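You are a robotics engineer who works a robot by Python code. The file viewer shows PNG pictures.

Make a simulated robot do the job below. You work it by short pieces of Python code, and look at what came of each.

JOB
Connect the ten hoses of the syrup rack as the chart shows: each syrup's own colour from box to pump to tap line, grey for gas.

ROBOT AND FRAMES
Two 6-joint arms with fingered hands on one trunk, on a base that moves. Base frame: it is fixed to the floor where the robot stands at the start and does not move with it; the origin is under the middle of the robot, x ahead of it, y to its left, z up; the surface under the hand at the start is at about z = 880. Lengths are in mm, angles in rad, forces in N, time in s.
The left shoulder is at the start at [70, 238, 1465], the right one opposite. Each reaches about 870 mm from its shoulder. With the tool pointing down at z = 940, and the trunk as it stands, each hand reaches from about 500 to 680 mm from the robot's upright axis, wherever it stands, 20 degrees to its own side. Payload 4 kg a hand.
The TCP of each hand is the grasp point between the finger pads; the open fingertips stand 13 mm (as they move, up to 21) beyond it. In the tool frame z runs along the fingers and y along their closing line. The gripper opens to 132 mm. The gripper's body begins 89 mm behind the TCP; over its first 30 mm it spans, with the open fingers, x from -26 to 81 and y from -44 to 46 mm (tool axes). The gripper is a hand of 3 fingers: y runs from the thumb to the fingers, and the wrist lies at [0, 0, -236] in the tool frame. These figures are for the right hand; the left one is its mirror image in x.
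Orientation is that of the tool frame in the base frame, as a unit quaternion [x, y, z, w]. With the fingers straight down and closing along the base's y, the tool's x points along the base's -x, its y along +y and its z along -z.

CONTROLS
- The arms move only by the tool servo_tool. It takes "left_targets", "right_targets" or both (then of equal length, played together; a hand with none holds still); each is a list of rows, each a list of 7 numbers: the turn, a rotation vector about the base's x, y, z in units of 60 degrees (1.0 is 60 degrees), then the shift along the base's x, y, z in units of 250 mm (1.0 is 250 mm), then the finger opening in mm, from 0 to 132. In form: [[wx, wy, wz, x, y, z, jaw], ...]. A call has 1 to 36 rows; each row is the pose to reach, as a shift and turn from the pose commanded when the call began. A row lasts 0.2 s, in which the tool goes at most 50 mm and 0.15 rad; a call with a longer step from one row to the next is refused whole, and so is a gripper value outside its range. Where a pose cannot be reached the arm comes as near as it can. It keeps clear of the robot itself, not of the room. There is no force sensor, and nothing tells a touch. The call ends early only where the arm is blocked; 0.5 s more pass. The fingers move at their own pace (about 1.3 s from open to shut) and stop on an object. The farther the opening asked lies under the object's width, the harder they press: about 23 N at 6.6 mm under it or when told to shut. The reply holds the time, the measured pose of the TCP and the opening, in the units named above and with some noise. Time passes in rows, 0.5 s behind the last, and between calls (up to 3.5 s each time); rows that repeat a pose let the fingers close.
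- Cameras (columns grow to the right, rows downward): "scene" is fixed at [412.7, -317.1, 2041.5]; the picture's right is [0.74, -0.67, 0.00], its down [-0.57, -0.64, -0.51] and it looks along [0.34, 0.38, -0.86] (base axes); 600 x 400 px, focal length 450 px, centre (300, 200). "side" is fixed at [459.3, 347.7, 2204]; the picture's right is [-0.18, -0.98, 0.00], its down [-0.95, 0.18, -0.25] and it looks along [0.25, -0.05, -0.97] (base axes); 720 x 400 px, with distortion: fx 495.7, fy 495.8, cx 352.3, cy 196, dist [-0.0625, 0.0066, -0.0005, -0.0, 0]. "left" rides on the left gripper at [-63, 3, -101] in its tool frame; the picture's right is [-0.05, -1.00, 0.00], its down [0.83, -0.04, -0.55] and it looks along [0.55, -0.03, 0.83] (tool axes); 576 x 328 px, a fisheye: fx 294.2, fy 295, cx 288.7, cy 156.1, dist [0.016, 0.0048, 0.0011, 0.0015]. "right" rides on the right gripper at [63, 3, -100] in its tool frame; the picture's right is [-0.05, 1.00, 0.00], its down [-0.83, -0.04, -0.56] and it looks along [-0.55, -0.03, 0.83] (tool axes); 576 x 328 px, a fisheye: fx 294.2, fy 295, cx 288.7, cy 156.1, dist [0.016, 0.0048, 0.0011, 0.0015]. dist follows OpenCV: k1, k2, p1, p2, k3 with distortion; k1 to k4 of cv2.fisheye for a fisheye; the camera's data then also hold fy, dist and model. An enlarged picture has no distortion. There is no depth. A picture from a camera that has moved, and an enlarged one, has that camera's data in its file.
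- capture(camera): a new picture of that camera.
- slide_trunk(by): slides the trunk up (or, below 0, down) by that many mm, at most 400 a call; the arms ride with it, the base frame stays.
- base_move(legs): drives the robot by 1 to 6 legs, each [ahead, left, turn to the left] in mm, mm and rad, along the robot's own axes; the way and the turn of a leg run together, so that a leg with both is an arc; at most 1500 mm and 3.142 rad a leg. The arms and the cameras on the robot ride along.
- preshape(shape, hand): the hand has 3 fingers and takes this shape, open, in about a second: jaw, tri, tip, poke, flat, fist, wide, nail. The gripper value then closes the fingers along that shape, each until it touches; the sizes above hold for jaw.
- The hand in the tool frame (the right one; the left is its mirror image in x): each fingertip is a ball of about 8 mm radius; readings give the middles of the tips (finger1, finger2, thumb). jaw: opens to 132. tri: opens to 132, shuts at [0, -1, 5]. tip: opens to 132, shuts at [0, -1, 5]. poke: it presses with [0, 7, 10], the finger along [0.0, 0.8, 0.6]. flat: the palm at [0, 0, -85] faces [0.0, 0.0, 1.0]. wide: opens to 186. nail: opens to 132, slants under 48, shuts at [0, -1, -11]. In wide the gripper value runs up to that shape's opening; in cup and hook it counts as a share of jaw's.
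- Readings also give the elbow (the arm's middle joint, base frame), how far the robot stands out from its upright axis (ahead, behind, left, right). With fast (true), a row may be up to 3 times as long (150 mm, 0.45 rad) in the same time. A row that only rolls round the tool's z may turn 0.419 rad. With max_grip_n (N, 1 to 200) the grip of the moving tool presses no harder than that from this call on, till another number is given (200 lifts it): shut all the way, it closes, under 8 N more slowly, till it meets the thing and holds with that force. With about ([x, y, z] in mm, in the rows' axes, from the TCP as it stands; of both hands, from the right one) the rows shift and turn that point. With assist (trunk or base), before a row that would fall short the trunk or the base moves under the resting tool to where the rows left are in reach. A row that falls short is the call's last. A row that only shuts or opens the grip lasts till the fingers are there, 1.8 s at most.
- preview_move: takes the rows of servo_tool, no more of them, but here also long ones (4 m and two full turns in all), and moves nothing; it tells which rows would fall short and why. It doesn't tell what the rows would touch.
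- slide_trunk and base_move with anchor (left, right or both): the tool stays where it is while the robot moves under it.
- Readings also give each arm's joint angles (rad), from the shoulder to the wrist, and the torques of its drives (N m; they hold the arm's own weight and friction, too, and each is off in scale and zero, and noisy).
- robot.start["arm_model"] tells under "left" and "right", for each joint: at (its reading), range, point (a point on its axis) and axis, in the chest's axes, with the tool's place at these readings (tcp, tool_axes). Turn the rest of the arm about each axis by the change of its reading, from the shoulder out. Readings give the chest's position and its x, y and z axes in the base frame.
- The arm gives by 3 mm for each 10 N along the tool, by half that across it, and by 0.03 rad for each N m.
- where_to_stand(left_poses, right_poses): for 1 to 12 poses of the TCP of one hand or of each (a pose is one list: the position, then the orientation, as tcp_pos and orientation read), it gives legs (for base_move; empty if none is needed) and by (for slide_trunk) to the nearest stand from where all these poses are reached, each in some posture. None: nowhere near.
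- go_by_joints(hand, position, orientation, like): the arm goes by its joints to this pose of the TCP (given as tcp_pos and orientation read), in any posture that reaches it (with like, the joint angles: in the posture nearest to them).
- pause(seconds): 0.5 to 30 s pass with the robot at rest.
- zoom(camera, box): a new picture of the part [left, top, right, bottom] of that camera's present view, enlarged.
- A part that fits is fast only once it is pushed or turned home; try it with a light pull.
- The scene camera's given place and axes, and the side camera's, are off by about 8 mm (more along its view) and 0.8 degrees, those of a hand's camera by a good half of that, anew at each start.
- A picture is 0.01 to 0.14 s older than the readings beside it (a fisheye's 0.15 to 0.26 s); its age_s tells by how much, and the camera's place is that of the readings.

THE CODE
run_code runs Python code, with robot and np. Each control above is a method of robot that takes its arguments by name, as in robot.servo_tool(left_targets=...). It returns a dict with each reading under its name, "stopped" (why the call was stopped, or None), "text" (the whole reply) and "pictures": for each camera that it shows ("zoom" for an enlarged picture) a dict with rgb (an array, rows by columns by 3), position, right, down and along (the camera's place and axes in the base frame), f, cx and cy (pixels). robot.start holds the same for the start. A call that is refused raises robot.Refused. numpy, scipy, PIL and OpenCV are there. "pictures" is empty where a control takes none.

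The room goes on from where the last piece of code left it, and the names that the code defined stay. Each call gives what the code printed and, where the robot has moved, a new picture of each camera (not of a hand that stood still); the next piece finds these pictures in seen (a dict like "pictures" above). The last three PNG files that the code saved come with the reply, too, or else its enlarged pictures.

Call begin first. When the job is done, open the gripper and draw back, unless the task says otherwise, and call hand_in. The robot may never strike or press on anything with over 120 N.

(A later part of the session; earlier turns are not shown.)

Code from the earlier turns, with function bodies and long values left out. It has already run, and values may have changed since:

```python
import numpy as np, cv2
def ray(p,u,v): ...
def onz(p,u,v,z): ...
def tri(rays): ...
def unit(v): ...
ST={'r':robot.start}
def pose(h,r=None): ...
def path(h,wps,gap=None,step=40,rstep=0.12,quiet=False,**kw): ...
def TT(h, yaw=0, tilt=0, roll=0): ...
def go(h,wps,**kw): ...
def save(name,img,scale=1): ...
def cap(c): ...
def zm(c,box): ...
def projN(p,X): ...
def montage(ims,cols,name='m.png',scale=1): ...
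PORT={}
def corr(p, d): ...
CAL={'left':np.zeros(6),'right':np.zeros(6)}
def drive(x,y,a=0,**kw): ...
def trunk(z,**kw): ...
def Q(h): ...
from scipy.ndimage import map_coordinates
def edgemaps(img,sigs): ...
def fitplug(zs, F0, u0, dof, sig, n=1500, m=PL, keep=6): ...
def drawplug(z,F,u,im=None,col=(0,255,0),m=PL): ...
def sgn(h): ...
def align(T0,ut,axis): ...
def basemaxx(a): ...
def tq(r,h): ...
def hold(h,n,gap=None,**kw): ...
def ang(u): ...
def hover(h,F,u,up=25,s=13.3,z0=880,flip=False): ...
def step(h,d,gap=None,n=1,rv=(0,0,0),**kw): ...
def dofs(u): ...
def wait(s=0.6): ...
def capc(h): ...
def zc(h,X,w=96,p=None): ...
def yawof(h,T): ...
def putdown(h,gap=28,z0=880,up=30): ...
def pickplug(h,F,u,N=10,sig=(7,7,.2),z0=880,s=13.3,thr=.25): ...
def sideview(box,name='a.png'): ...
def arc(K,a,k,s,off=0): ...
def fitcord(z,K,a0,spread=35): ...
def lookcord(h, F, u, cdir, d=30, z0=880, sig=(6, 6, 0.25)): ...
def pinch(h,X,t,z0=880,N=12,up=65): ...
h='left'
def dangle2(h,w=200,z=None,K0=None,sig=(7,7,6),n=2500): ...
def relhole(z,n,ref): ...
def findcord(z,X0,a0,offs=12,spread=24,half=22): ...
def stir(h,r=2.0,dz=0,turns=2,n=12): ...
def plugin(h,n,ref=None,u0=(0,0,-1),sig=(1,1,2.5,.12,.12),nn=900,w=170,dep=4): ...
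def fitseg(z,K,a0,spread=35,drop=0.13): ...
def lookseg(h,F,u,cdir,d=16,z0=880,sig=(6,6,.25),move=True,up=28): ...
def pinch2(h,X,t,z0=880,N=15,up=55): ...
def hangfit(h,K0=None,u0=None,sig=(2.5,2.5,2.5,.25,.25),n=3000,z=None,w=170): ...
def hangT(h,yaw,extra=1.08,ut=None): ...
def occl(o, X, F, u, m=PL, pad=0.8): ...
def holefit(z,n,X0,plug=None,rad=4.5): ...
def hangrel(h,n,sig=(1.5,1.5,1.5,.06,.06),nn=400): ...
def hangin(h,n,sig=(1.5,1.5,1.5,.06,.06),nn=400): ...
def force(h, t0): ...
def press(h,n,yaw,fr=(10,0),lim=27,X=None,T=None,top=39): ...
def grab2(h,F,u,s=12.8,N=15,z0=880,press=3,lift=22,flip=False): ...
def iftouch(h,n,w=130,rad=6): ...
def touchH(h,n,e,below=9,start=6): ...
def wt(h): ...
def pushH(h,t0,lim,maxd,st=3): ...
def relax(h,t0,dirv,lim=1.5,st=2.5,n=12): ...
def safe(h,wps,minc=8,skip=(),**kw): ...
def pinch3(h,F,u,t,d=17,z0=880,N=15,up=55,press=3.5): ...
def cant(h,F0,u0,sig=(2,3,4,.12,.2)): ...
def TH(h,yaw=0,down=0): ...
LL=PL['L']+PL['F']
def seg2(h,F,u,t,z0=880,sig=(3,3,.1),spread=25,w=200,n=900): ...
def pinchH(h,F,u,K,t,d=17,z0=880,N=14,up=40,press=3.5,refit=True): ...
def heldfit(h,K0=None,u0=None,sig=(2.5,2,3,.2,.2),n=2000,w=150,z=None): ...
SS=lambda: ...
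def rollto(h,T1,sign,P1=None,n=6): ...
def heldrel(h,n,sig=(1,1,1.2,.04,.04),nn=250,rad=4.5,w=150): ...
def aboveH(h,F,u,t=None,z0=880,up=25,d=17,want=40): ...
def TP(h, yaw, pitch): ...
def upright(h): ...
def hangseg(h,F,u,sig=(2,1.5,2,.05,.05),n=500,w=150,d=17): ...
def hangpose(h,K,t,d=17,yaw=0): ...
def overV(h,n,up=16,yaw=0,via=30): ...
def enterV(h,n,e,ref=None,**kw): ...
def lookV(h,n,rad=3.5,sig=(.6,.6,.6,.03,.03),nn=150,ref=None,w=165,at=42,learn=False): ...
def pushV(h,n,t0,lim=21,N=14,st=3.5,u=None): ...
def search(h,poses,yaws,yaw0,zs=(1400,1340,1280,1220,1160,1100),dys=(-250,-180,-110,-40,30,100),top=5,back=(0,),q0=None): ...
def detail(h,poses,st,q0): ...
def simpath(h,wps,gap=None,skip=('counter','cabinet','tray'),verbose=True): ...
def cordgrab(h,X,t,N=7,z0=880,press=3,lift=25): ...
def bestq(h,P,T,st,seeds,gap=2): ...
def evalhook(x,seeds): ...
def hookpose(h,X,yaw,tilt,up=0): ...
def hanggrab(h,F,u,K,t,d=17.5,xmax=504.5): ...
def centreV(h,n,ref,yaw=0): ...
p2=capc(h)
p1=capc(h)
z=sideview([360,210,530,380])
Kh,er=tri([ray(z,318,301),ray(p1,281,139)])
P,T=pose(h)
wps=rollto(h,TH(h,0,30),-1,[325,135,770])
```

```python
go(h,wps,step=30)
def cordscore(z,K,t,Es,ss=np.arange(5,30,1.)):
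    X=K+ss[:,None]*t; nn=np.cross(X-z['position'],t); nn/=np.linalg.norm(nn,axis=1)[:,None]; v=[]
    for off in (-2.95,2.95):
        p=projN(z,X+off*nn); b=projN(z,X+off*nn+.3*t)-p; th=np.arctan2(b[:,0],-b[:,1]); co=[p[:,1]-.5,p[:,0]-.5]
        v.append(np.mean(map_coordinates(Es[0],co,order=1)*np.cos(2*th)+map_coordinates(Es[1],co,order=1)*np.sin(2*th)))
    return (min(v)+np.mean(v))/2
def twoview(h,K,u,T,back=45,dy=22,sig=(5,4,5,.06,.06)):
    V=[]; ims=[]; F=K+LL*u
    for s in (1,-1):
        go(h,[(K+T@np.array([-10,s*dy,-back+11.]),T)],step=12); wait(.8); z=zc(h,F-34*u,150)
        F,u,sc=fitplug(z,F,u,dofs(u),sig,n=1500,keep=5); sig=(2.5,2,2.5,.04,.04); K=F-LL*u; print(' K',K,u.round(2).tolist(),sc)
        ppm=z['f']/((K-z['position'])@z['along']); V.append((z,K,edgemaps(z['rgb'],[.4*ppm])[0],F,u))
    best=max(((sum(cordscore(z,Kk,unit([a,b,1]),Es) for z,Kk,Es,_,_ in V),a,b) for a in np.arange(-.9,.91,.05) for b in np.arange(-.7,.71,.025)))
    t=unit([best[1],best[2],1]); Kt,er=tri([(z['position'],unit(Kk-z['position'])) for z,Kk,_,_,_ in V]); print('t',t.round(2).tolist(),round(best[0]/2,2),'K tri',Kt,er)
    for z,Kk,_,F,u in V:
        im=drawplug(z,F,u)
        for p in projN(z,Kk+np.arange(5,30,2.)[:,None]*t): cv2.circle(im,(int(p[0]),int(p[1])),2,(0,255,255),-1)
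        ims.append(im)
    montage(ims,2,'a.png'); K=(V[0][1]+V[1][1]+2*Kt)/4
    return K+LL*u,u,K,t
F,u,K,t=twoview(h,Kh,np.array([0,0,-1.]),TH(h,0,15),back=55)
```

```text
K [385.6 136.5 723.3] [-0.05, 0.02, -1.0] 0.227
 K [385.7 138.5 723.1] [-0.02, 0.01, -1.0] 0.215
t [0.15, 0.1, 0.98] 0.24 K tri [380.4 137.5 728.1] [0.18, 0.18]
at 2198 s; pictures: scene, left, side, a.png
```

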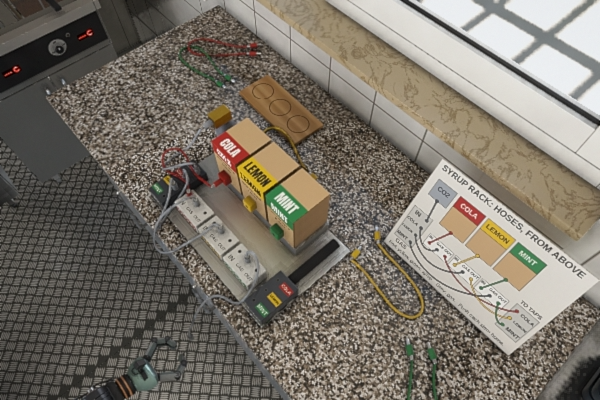

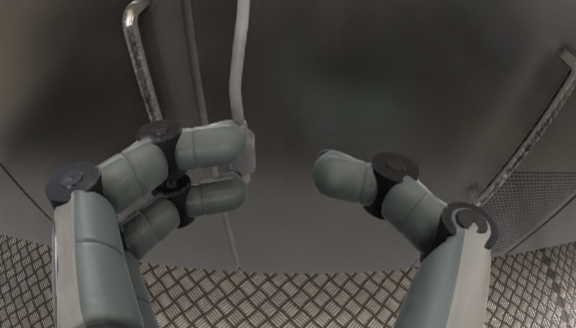

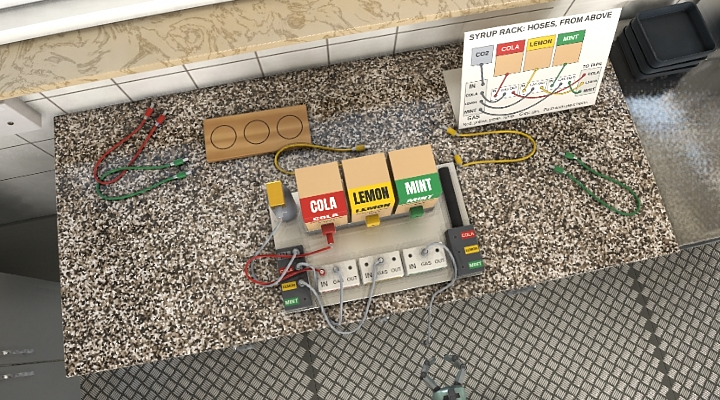

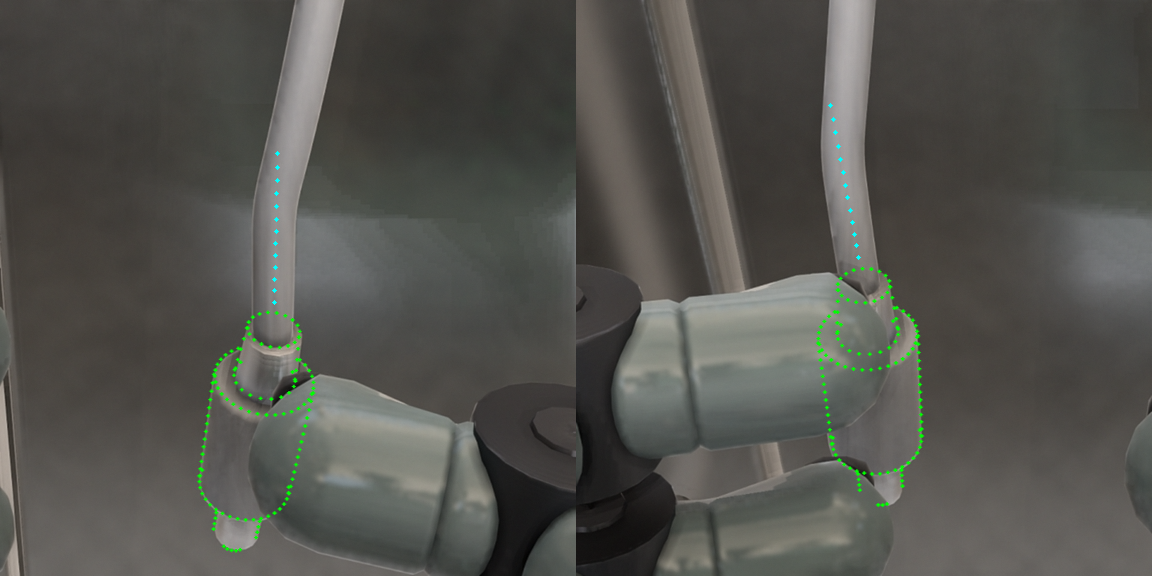

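```python
def hangpose2(h,K,t,d=17.5,yaw=0):
    T=align(TH(h,yaw),np.array([-sgn(h),0,0.]),unit(t)); return K+d*unit(t)-T@np.array([0,0,-11.3]),T
print(sgn(h))
tt=unit([.17,.03,1]); P,T=hangpose2(h,K,tt); go(h,[(P-45*T[:,2],T),(P-22*T[:,2],T)],gap=22,step=10)
F,u,K,t,s,im0=hangseg(h,F,u,sig=(3,1.5,3,.04,.04),n=1000)
P,T=hangpose2(h,K,tt); go(h,[(P-8*T[:,2],T)],step=6)
F,u,K,t,s,im=hangseg(h,F,u,sig=(2,1,2,.04,.04),n=600); montage([im0,im],2,'a.png')
```

```text
1
hangseg K [381.1 137.8 727.5] u [0.03, 0.0, -1.0] 0.36 t [-0.03, 0.08, 1.0] 0.19 tool [15.1  1.6  8.5]
hangseg K [380.3 138.1 727.5] u [0.03, 0.0, -1.0] 0.327 t [-0.03, 0.08, 1.0] 0.17 tool [17.4 -0.5 -3.1]
at 2201 s; pictures: scene, left, side, a.png
```

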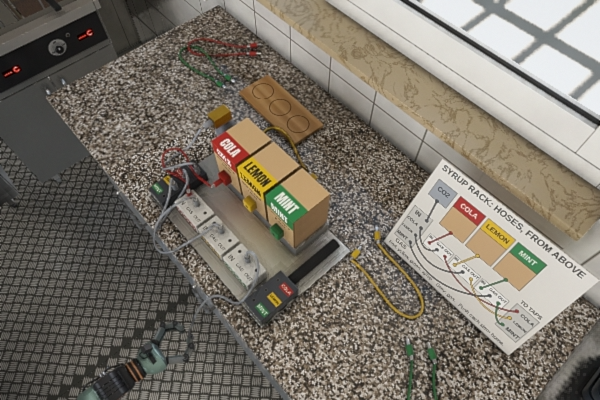

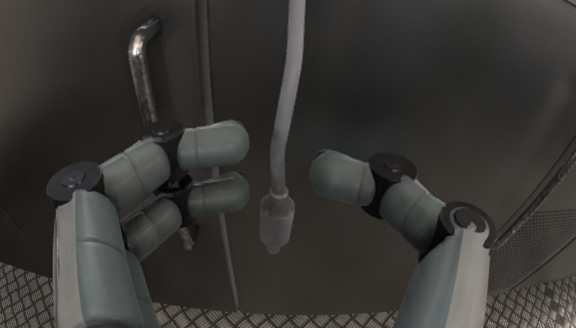

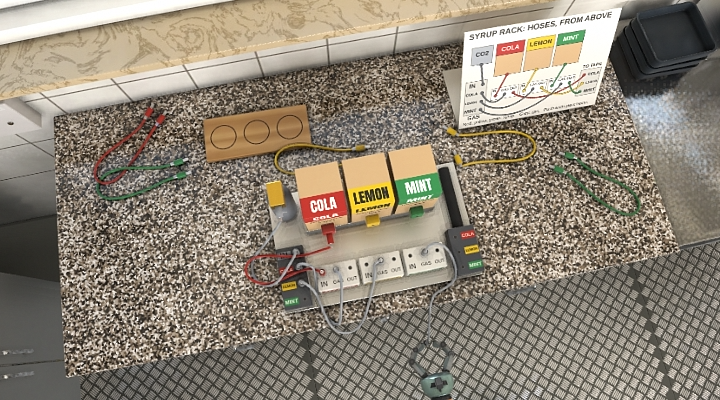

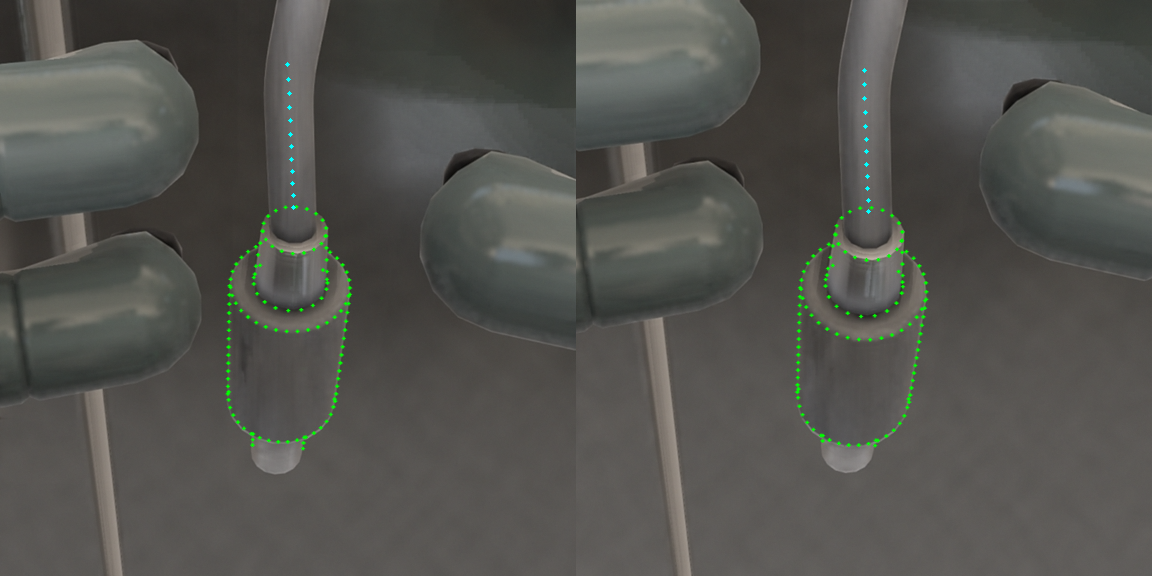

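```python
P,T=hangpose2(h,K,tt); print(P-pose(h)[0]); path(h,[(P+.5*T[:,2],T)],step=3); r=hold(h,7,gap=0,max_grip_n=14); r=step(h,[0,0,15],n=3); print(r[h+'_fingertips']); wait(1)
tip,uu,s,im,z=heldfit(h,[17,-5,-11],T.T@np.array([0,0,-1.])); P,T=pose(h); z2=zc(h,P+T@np.array([0,0,-12]),130); montage([im,z2['rgb']],2,'a.png')
```

```text
[ 8.2 -0.5 -1.3]
[[-12.0, 4.0, -9.6], [12.8, 4.9, -9.7], [-0.4, -9.5, -10.6]]
hang K [18.1 -6.5 -9.6] u tool [0.983, -0.006, 0.184] tip [384.9 128.7 690.3] lean [ 0.8 -1.7] 0.326
at 2209 s; pictures: scene, left, side, a.png
```

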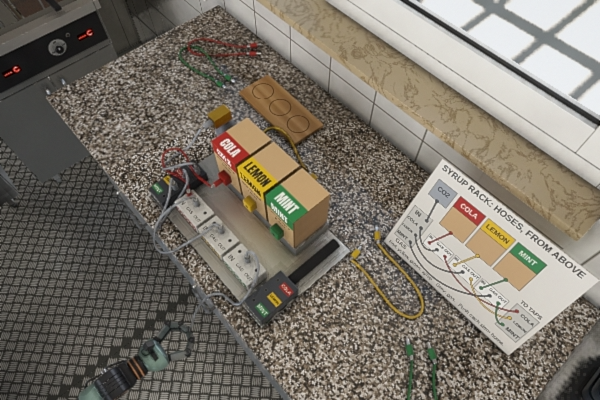

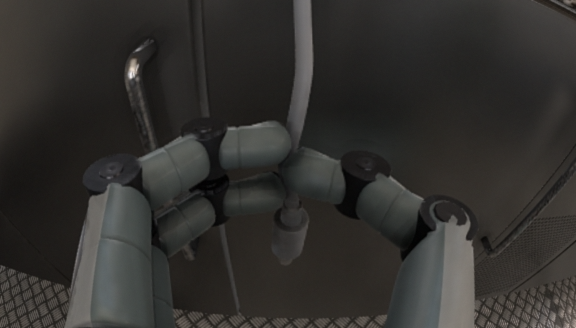

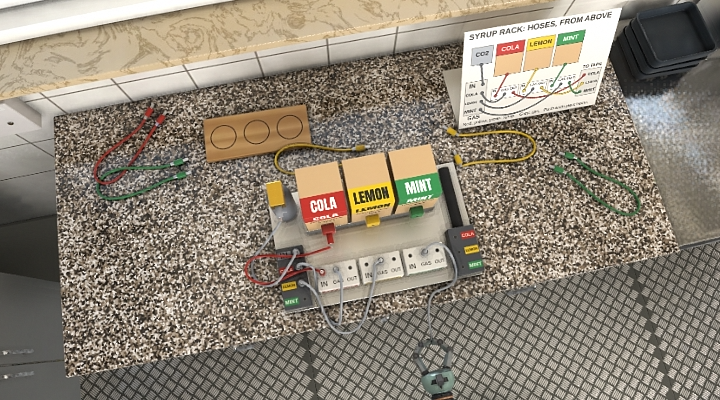

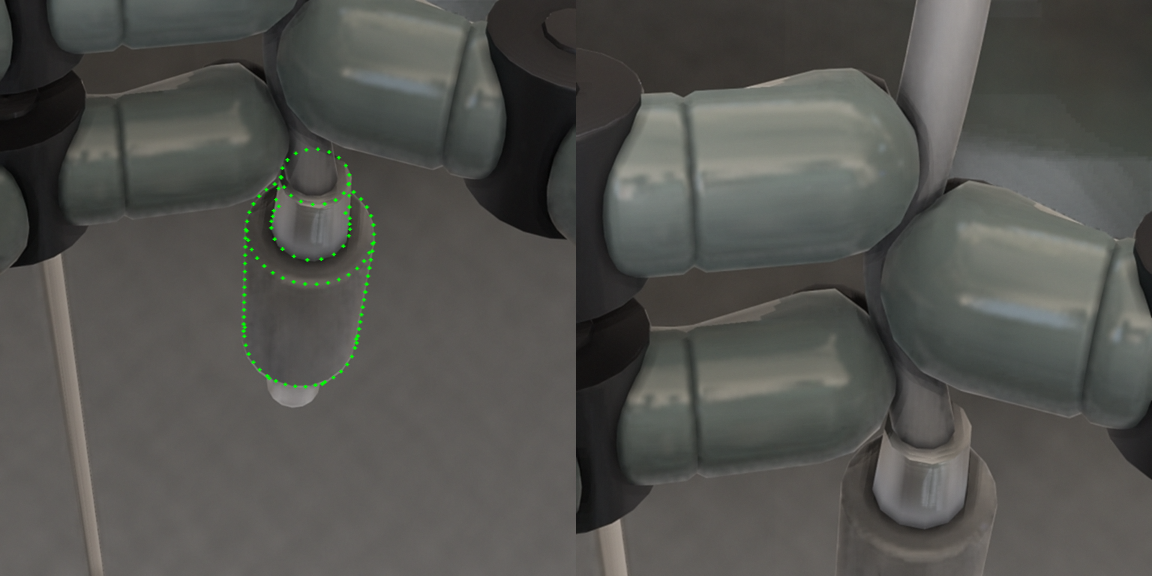

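```python
trunk(1160); go(h,[([385,140,950],TH(h)),([390,140,1060],TH(h))],step=15); ims=[sideview([260,210,500,380])['rgb']]
drive(-170,0,0); ims.append(sideview([260,210,500,380])['rgb']); drive(-100,120,0); ims.append(sideview([260,210,500,380])['rgb']); ims.append(cap('left')['rgb']); print(pose(h)[0]); montage(ims,2,'a.png')
```

```text
base [-167.6, 2.8, -0.022] None
base [-98.4, 116.8, 0.004] None
[ 518.1  438.2 1060.6]
at 2223 s; pictures: scene, right, left, side, a.png
```

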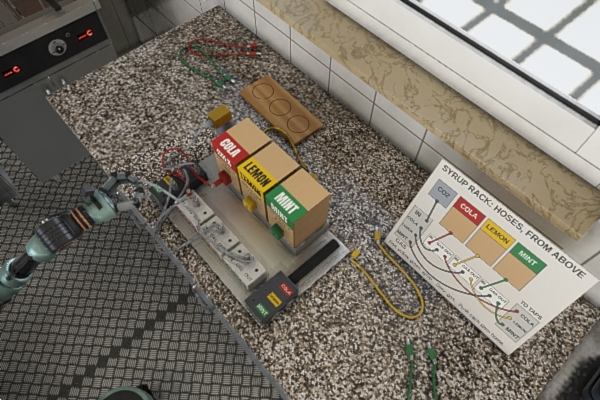

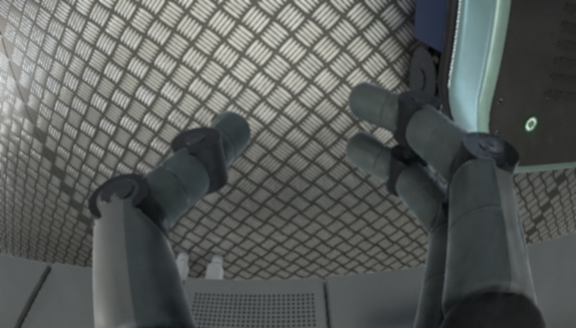

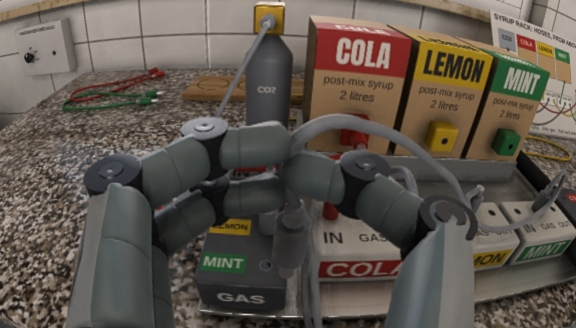

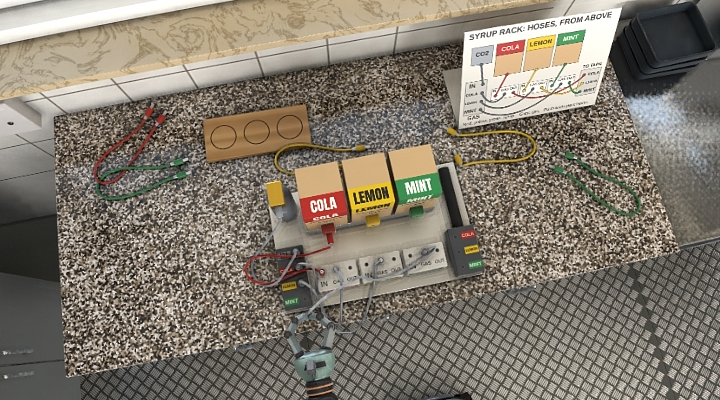

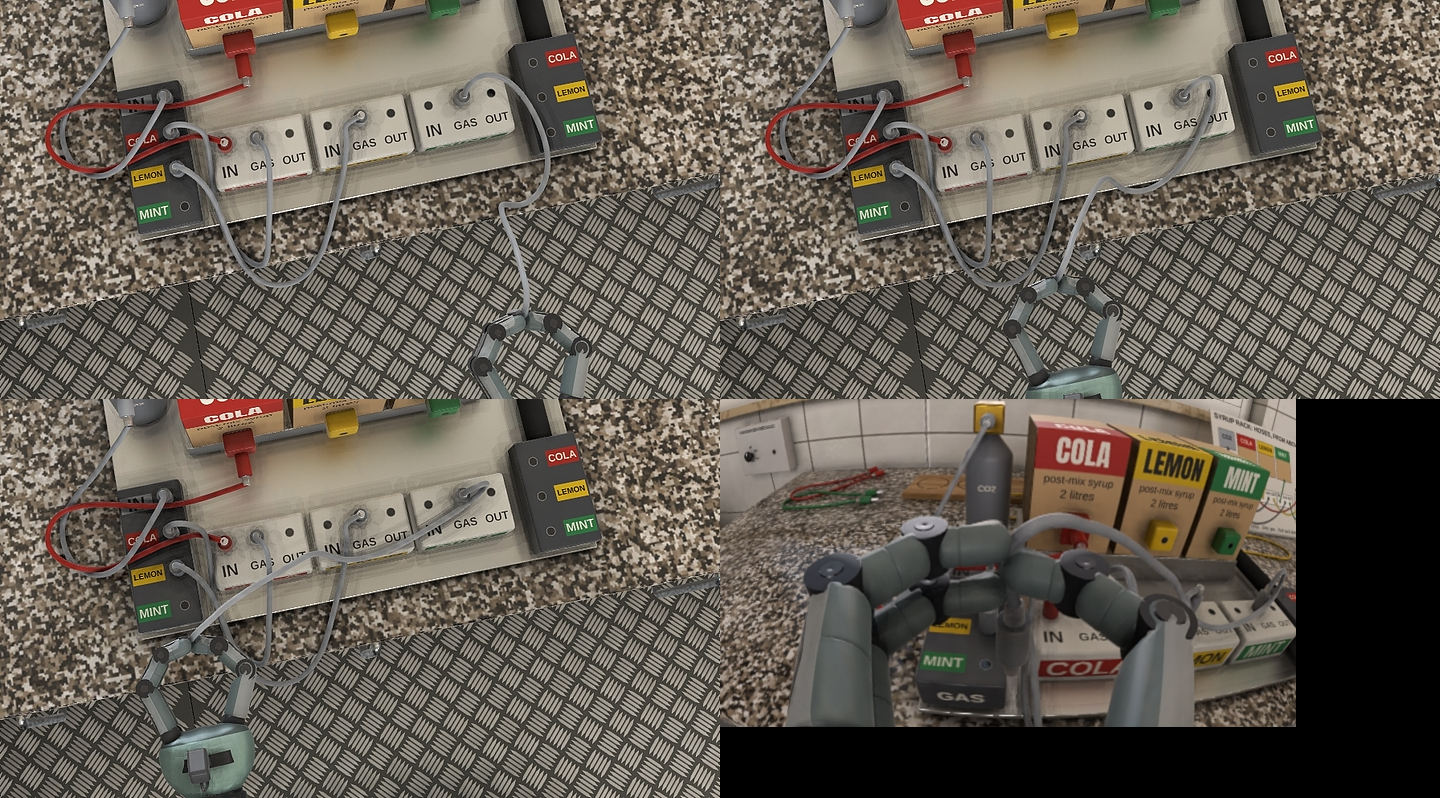

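```python
drive(-70,148,0,anchor='left'); hold(h,4,gap=0,max_grip_n=23); wait(1); n='gM'
tip,uu,s,im,z=heldfit(h,sig=(2,2,2,.2,.2))
e,w,u,s,im1=overV(h,n,up=18)
if np.linalg.norm(u[:2])>.035: upright(h)
step(h,[e[0],e[1],e[2]+12],n=3)
e,w,u,s,im0=lookV(h,n); montage([im1,im0],2,'a.png')
```

```text
base [-72.3, 146.4, 0.002] None
hang K [18.1 -7.9 -9.4] u tool [0.998, 0.042, -0.042] tip [505.9 435.2 988.5] lean [-2.5  2.5] 0.322
hang K [18.4 -7.8 -9.2] u tool [1.0, -0.015, 0.012] tip [508.9 432.5 988.1] lean [ 0.6 -0.7] 0.324
hang K [18.  -7.8 -9.7] u tool [0.999, -0.008, -0.042] tip [557.3 447.7 948.7] lean [-2.7  0.4] 0.362
   hole-tip [  0.6   0.5 -21. ] if touching [-11.2   1.3   0. ] ring 0.47 seen 1.0 dX [ 0.6 -0.1  0. ]
hang K [17.7 -7.9 -9.8] u tool [0.999, 0.037, -0.038] tip [554.4 450.8 938.9] lean [-0.3  2.3] 0.389
   hole-tip [  0.8  -2.6 -11.2] if touching [-6.5 -1.9  0. ] ring 0.48 seen 0.87 dX [-2.  0.  0.]
at 2240 s; pictures: scene, right, left, side, a.png
```

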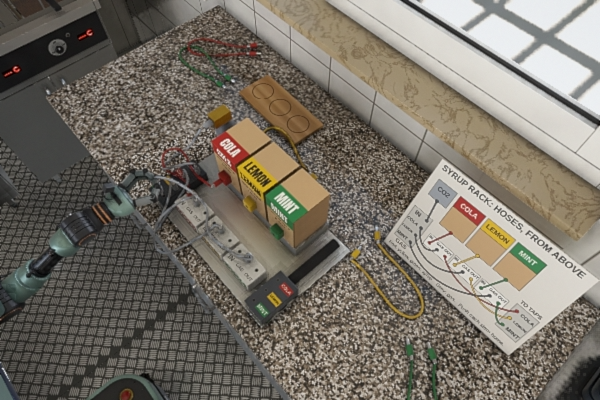

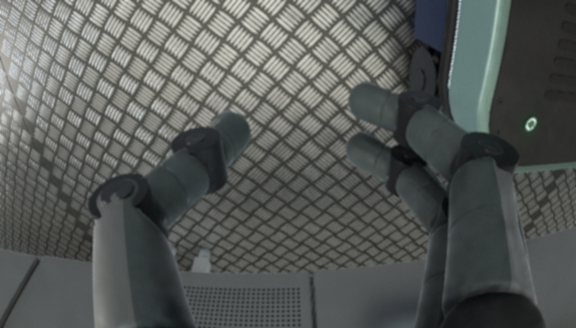

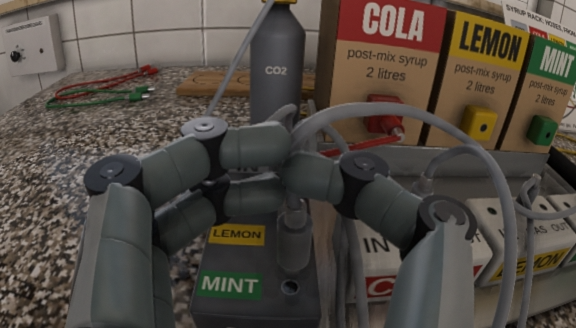

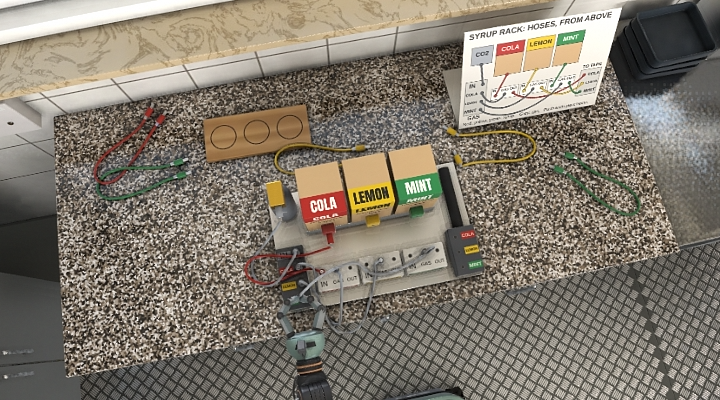

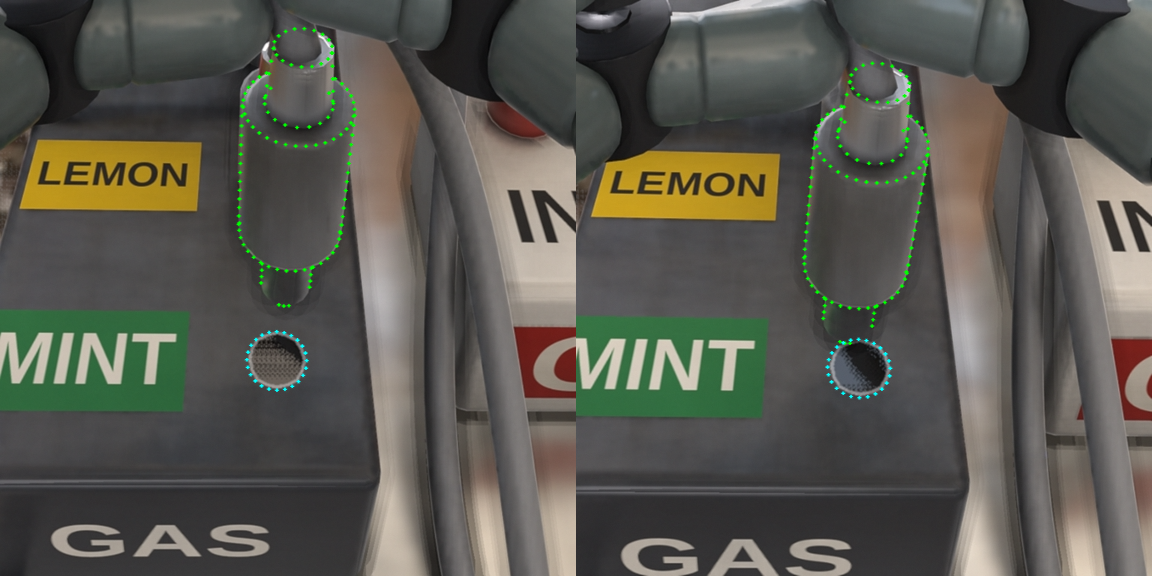

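```python
wait(6); E=[]
for i in range(4):
    e,w,u,s,im0=lookV(h,n); E.append(e)
e=np.mean(E,0); print(e,np.std(E,0))
step(h,e+[0,0,3.5],n=5); wait(3)
e,w,u,s,im=lookV(h,n); montage([im0,im],2,'a.png')
```

```text
hang K [17.6 -8.  -9.9] u tool [0.999, 0.005, -0.05] tip [553.6 449.1 939. ] lean [-1.   0.5] 0.399
   hole-tip [  1.5  -0.9 -11.2] if touching [-5.8 -0.3  0. ] ring 0.46 seen 0.78 dX [-2.1 -0.1  0. ]
hang K [17.6 -7.9 -9.9] u tool [0.999, 0.003, -0.05] tip [553.7 449.1 939. ] lean [-1.   0.4] 0.41
   hole-tip [  1.5  -0.9 -11.3] if touching [-5.9 -0.2  0. ] ring 0.47 seen 0.78 dX [-2.  0.  0.]
hang K [17.5 -7.9 -9.9] u tool [0.999, 0.003, -0.053] tip [553.5 449.1 939.1] lean [-1.2  0.4] 0.41
   hole-tip [  1.7  -0.9 -11.3] if touching [-5.7 -0.2  0. ] ring 0.46 seen 0.78 dX [-2.  0.  0.]
hang K [17.6 -7.9 -9.9] u tool [0.999, 0.003, -0.05] tip [553.7 449.1 939. ] lean [-1.   0.4] 0.413
   hole-tip [  1.5  -0.9 -11.3] if touching [-5.9 -0.2  0. ] ring 0.47 seen 0.78 dX [-2.  0.  0.]
[  1.5  -0.9 -11.3] [0.1 0.  0. ]
hang K [ 17.5  -8.  -10. ] u tool [0.999, 0.004, -0.051] tip [556.4 447.1 932.3] lean [-1.   0.5] 0.412
   hole-tip [ 0.1 -0.4 -4.5] if touching [-3.  -0.2  0. ] ring 0.44 seen 0.65 dX [-0.8 -1.5  0. ]
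at 2256 s; pictures: scene, left, side, a.png
```

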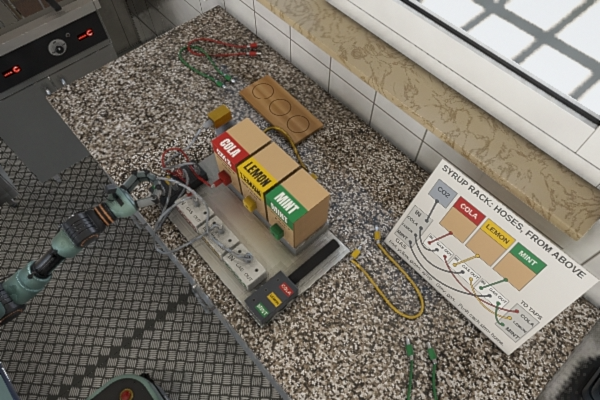

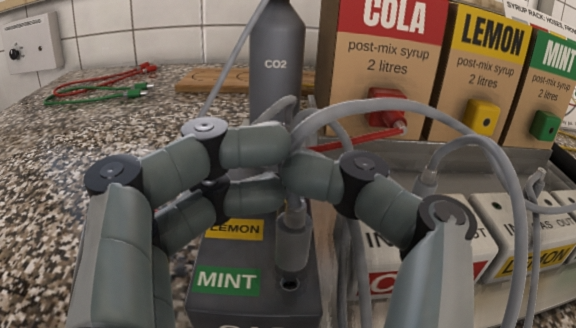

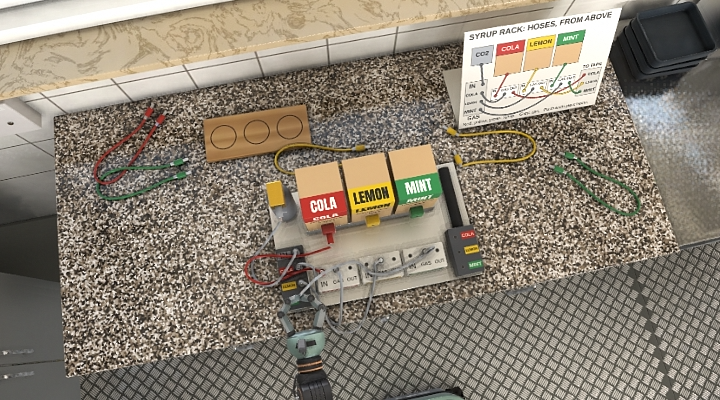

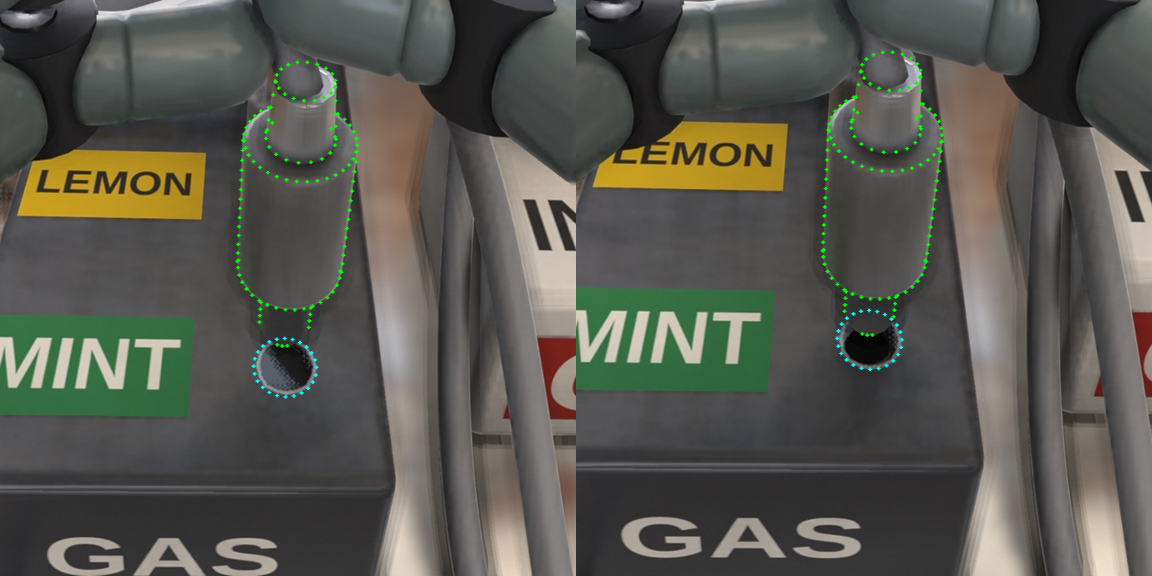

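```python
t0=tq(ST['r'],h); step(h,[e[0],e[1],-4],n=3)
ims,d,res=pushV(h,n,t0,u=u,lim=19); montage(ims[-6:],3,'a.png',.8)
```

```text
depth 2.8 force [ 0.4 -0.4  0.9] lean [-0.6  2.3] K [ 17.   -8.4 -10.2] 0.434
   depth 4.3 force [ 1.5 -1.4  2.6] lean [0.8 1.7] K [ 16.   -9.7 -10.4] 0.4
   depth 5.5 force [ 1.8 -1.4  3.6] lean [3.7 2.7] K [ 14.6 -11.  -12.2] 0.362
   depth 8.3 force [ 0.3 -0.1  3.8] lean [2.6 1.9] K [ 13.6 -11.2 -13.5] 0.425
   depth 8.9 force [ 0.3 -0.5  5.8] lean [2.8 2.1] K [ 12.1 -11.8 -14.1] 0.384
   depth 9.9 force [-0.2 -1.2  6.3] lean [1.6 2. ] K [ 10.7 -12.5 -14.3] 0.393
   depth 10.5 force [ 1.7 -0.7  8.5] lean [0.1 2. ] K [  8.9 -13.4 -13.8] 0.367
   depth 10.4 force [ 1.6 -0.1 11.9] lean [0.7 2.9] K [  7.7 -13.6 -13.1] 0.378
   depth 11.5 force [ 0.  -0.3 14.1] lean [-0.   2.4] K [  7.2 -13.4 -13.5] 0.384
   depth 16.3 force [ 0.6 -1.3 12.4] lean [0.2 1. ] K [  7.1 -14.  -13.7] 0.347
   depth 15.1 force [ 1.7 -1.4 17.7] lean [0.5 0.8] K [  6.4 -13.8 -13.6] 0.322
   depth 16.5 force [ 3.   0.3 22.2] lean [0.2 0.8] K [  6.1 -13.5 -13.3] 0.321
full force
at 2274 s; pictures: scene, left, side, a.png
```

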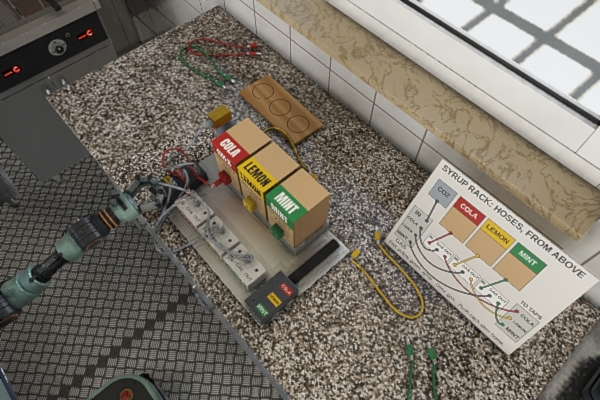

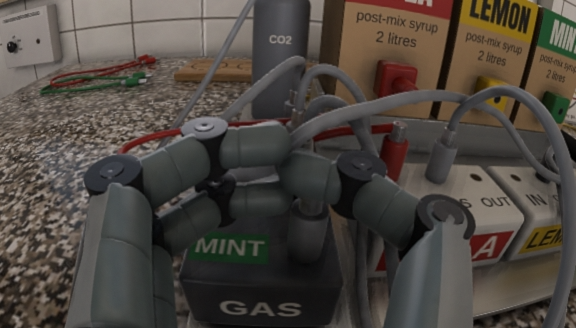

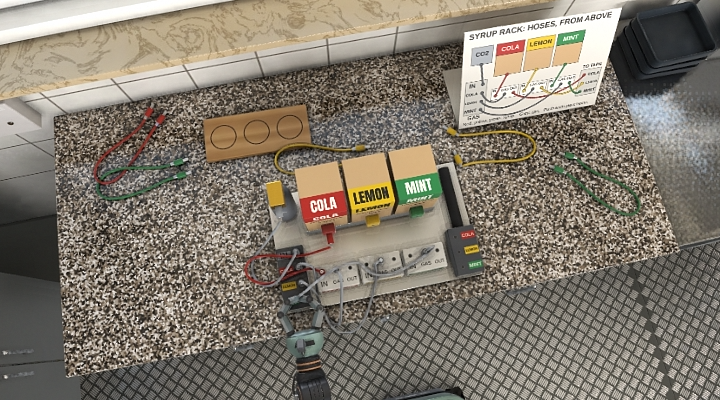

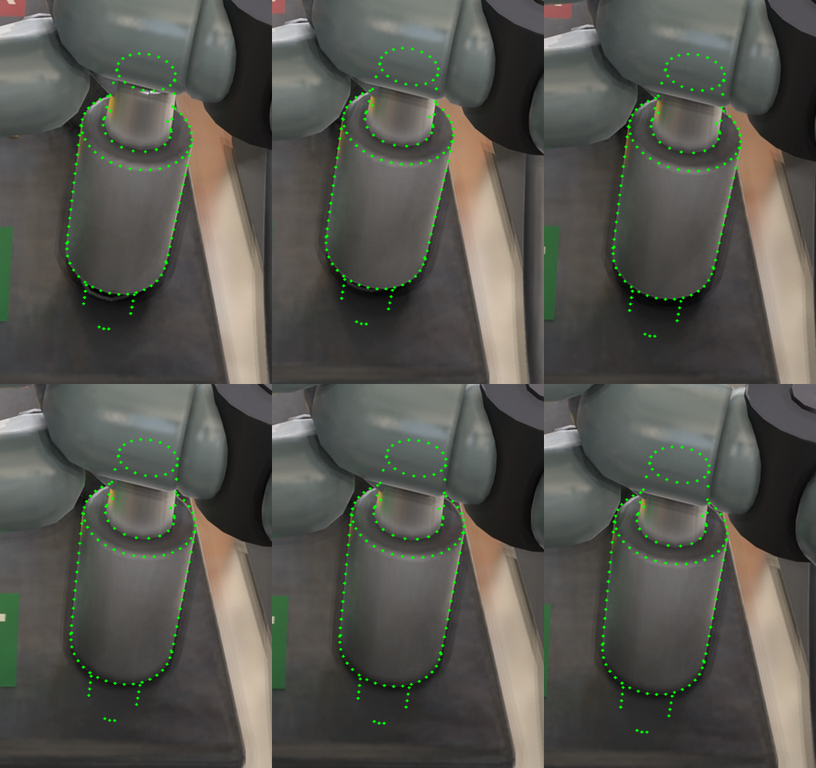

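```python
relax(h,t0,[0,0,1]); hold(h,3,gap=34); wait(.5); a=cap('left')['rgb']
P,T=pose(h); go(h,[(P-35*T[:,2],T)],step=8); wait(.5); b=cap('left')['rgb']; drive(-170,148,0); wait(.5); c=cap('left')['rgb']
zz=zc(h,PORT['gM']+[0,-15,10],160)
montage([a,b,c],2,'c.png'); save('b.png',zz['rgb']); z=sideview([260,210,500,350]); print(pose(h)[0])
```

```text
relaxed [ 2.4 -1.5  1. ]
base [-168.0, 153.5, 0.009] None
[435.7 465.9 974.7]
at 2284 s; pictures: scene, right, left, side, c.png, b.png, a.png
```

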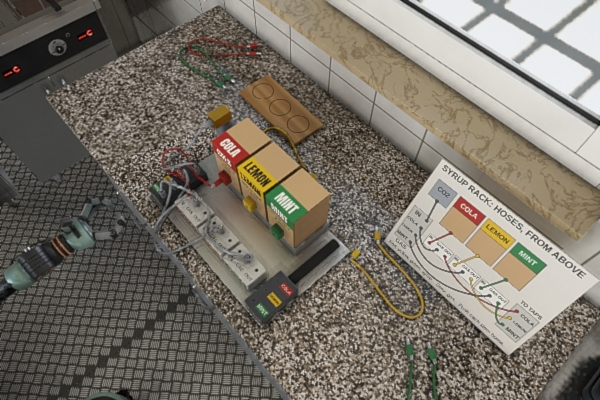

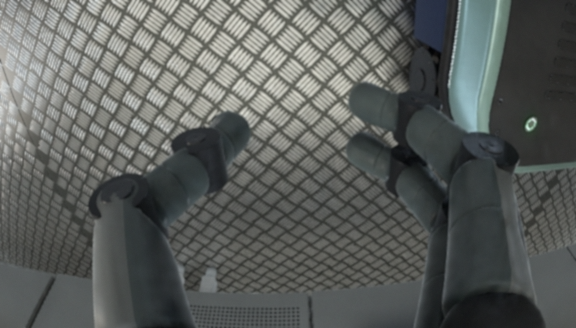

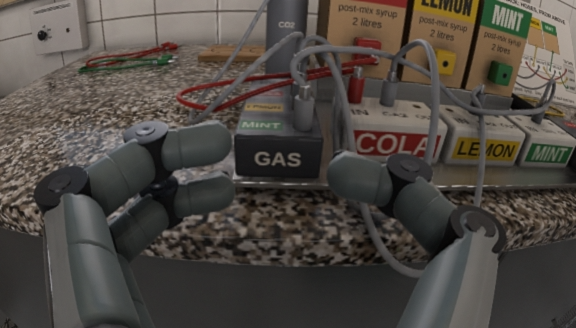

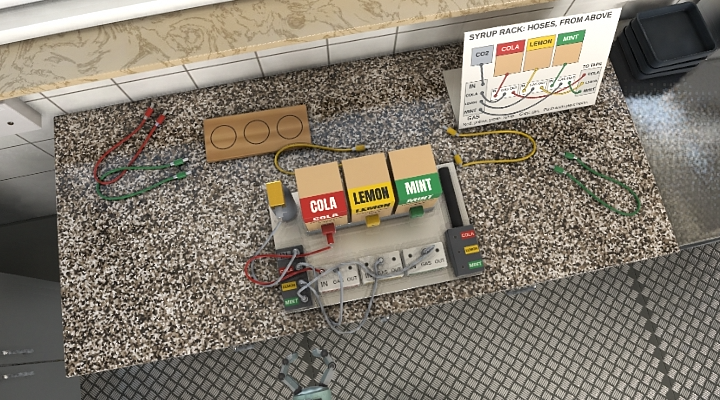

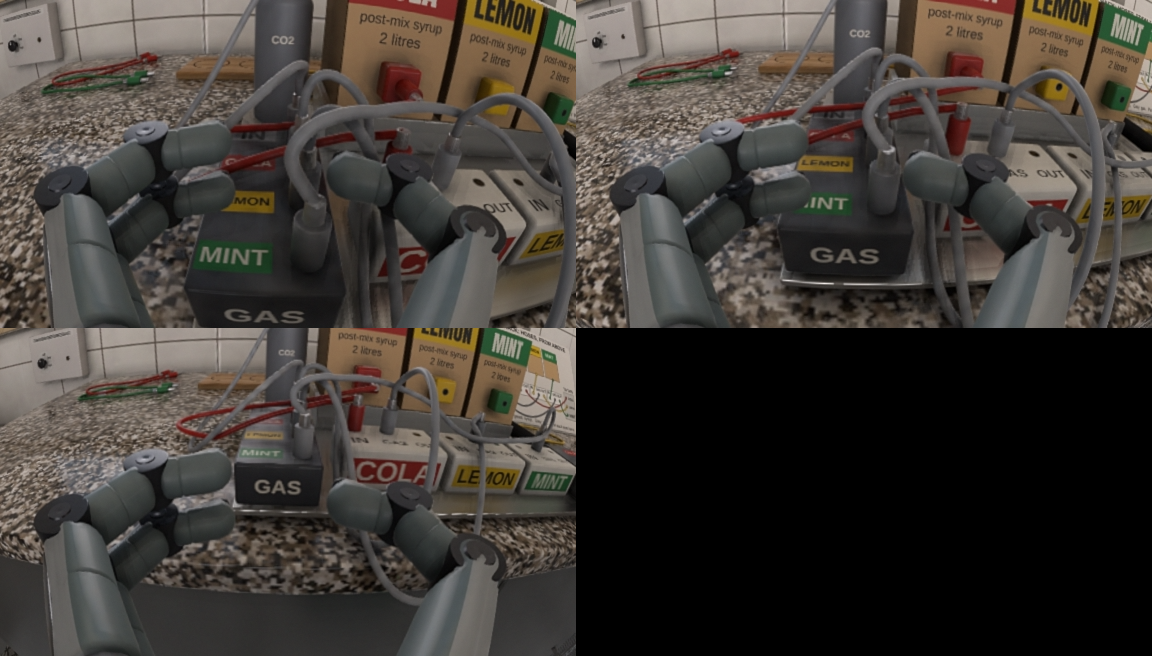

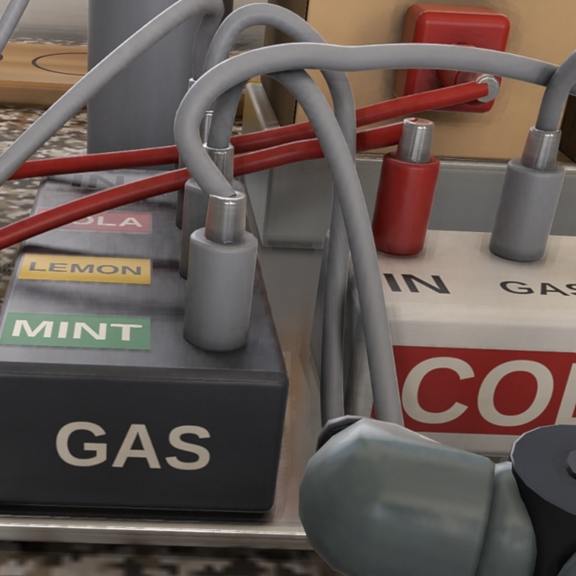

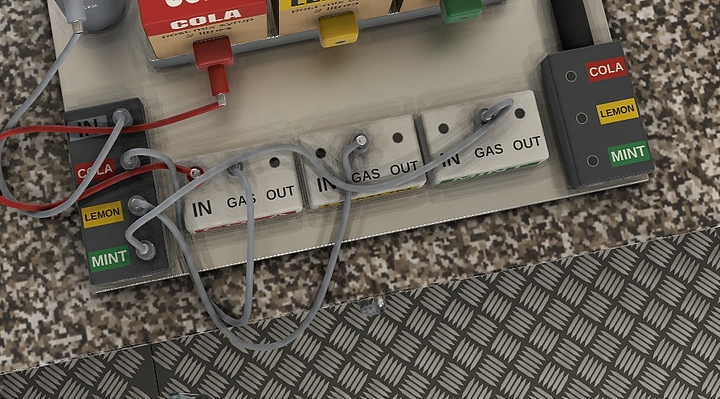

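```python
zl=sideview([60,90,240,220],'a.png'); ps=corr(cap('scene'),CAL['scene']); pS=corr(cap('side'),CAL['side'])
print('counter left corners',onz(pS,66,376,880),onz(pS,55,117,880))
for px,zz in [((47,95),880),((90,180),0),((45,98),0),((118,58),0),((108,40),880),((0,75),880),((0,155),0),((15,200),0)]: print(px,onz(ps,px[0],px[1],zz))
save('b.png',zm('scene',[0,0,240,220])['rgb'])
```

```text
counter left corners [ 477.8 1095.5  880. ] [1216.5 1096.9  880. ]
(47, 95) [ 473.2 1108.5  880. ]
(90, 180) [ 425.8 1452.2    0. ]
(45, 98) [ 499.7 2185.1   -0. ]
(118, 58) [1013. 2208.    0.]
(108, 40) [ 773.1 1226.4  880. ]
(0, 75) [ 387.  1312.8  880. ]
(0, 155) [ 120.8 1938.9    0. ]
(15, 200) [  65.4 1595.8    0. ]
at 2284 s; pictures: a.png, b.png
```

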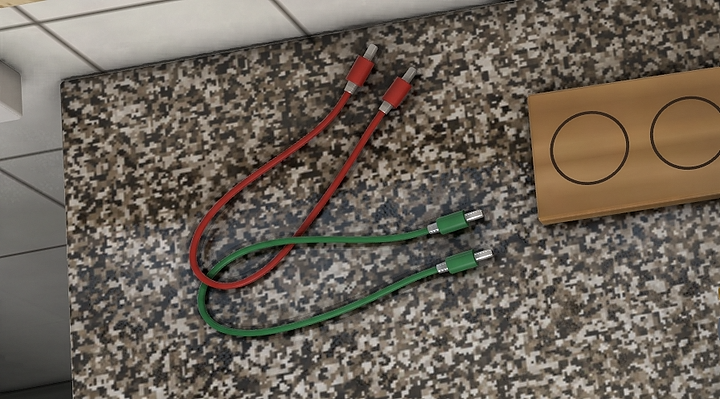

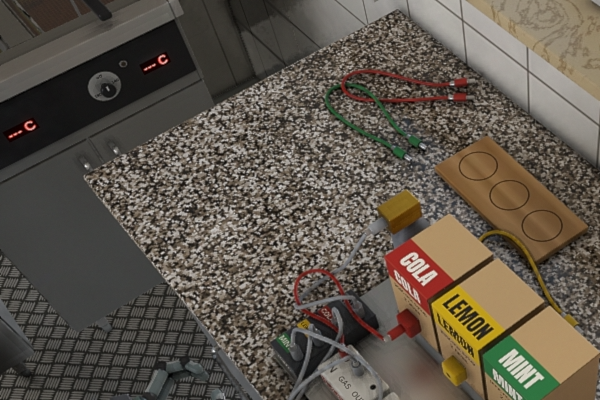

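```python
z2=sideview([95,158,150,200],'a.png'); save('b.png',zm('scene',[125,22,175,62])['rgb'])
for nm,px in dict(rK1=(349,93),rK2=(383,113),x1=(290,243),x2=(207,277),rapex=(228,287),gK1=(428,231),gK2=(437,269),gapex=(205,315),gfront=(255,334)).items(): print(nm,onz(zl,px[0],px[1],884))
```

```text
rK1 [1153.3  827.6  884. ]
rK2 [1126.5  797.2  884. ]
x1 [1011.1  893.7  884. ]
x2 [991.9 971.6 884. ]
rapex [978.5 953.1 884. ]
gK1 [999.2 766.  884. ]
gK2 [960.2 761.2 884. ]
gapex [955.3 975.4 884. ]
gfront [928.5 931.4 884. ]
at 2284 s; pictures: a.png, b.png
```

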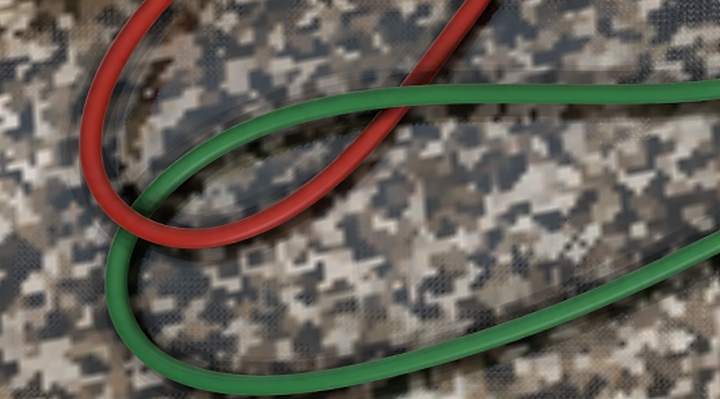

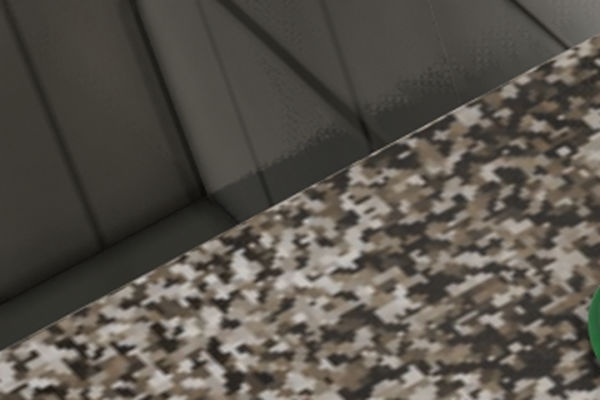

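```python
Xr=onz(zl,262,271,884); tr_=unit(onz(zl,278,256,884)-onz(zl,246,282,884)); print(Xr,ang(tr_))
poses=[hover(h,Xr,tr_,30,0),hover(h,Xr,tr_,-3,0),(np.array([900,950,915.]),TT(h,-40,0)),(np.array([800,960,915.]),TT(h,-20,0))]
for a,y in ((-75,900),(-75,850),(-60,820),(-60,880)):
    for zz in (1340,1380,1420):
        st=[basemaxx(a),y,a,zz]; out=[bestq(h,P,T,st,[[-.3,1,0,.8,1.2,-1.2,-1.5]],20) for P,T in poses]
        print(np.round(st),[None if o is None else round(float(o[1]),2) for o in out],None if out[1] is None else np.round(out[1][3],2).tolist())
```

```text
[988.4 921.2 884. ] -57.01458805291586
[ 189.  900.  -75. 1340.] [None, -0.02, None, None] [-0.89, 1.47, 0.0, 0.89, 2.18, -0.88, -2.22]
[ 189.  900.  -75. 1380.] [0.05, 0.24, None, None] [-0.39, 1.21, 0.0, 0.71, 1.65, -1.05, -2.21]
[ 189.  900.  -75. 1420.] [0.27, -0.01, None, None] [-0.01, 1.05, 0.0, 0.39, 1.36, -1.09, -2.38]
[ 189.  850.  -75. 1340.] [None, None, None, None] None
[ 189.  850.  -75. 1380.] [-0.01, 0.22, None, None] [-0.54, 1.23, 0.0, 0.66, 1.84, -1.0, -2.34]
[ 189.  850.  -75. 1420.] [0.22, -0.21, None, None] [0.04, 1.06, 0.0, 0.19, 1.42, -1.07, -2.59]
[ 168.  820.  -60. 1340.] [0.31, 0.16, None, None] [0.32, 1.05, 0.0, 0.56, 1.01, -1.34, -2.38]
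[ 168.  820.  -60. 1380.] [0.11, None, None, None] None
[ 168.  820.  -60. 1420.] [None, None, 0.14, None] None
[ 168.  880.  -60. 1340.] [0.33, 0.17, None, None] [0.45, 0.96, 0.0, 0.57, 0.85, -1.38, -2.3]
[ 168.  880.  -60. 1380.] [0.13, None, 0.05, None] None
[ 168.  880.  -60. 1420.] [None, None, 0.29, None] None
at 2284 s; pictures: none, as the robot has not moved
```

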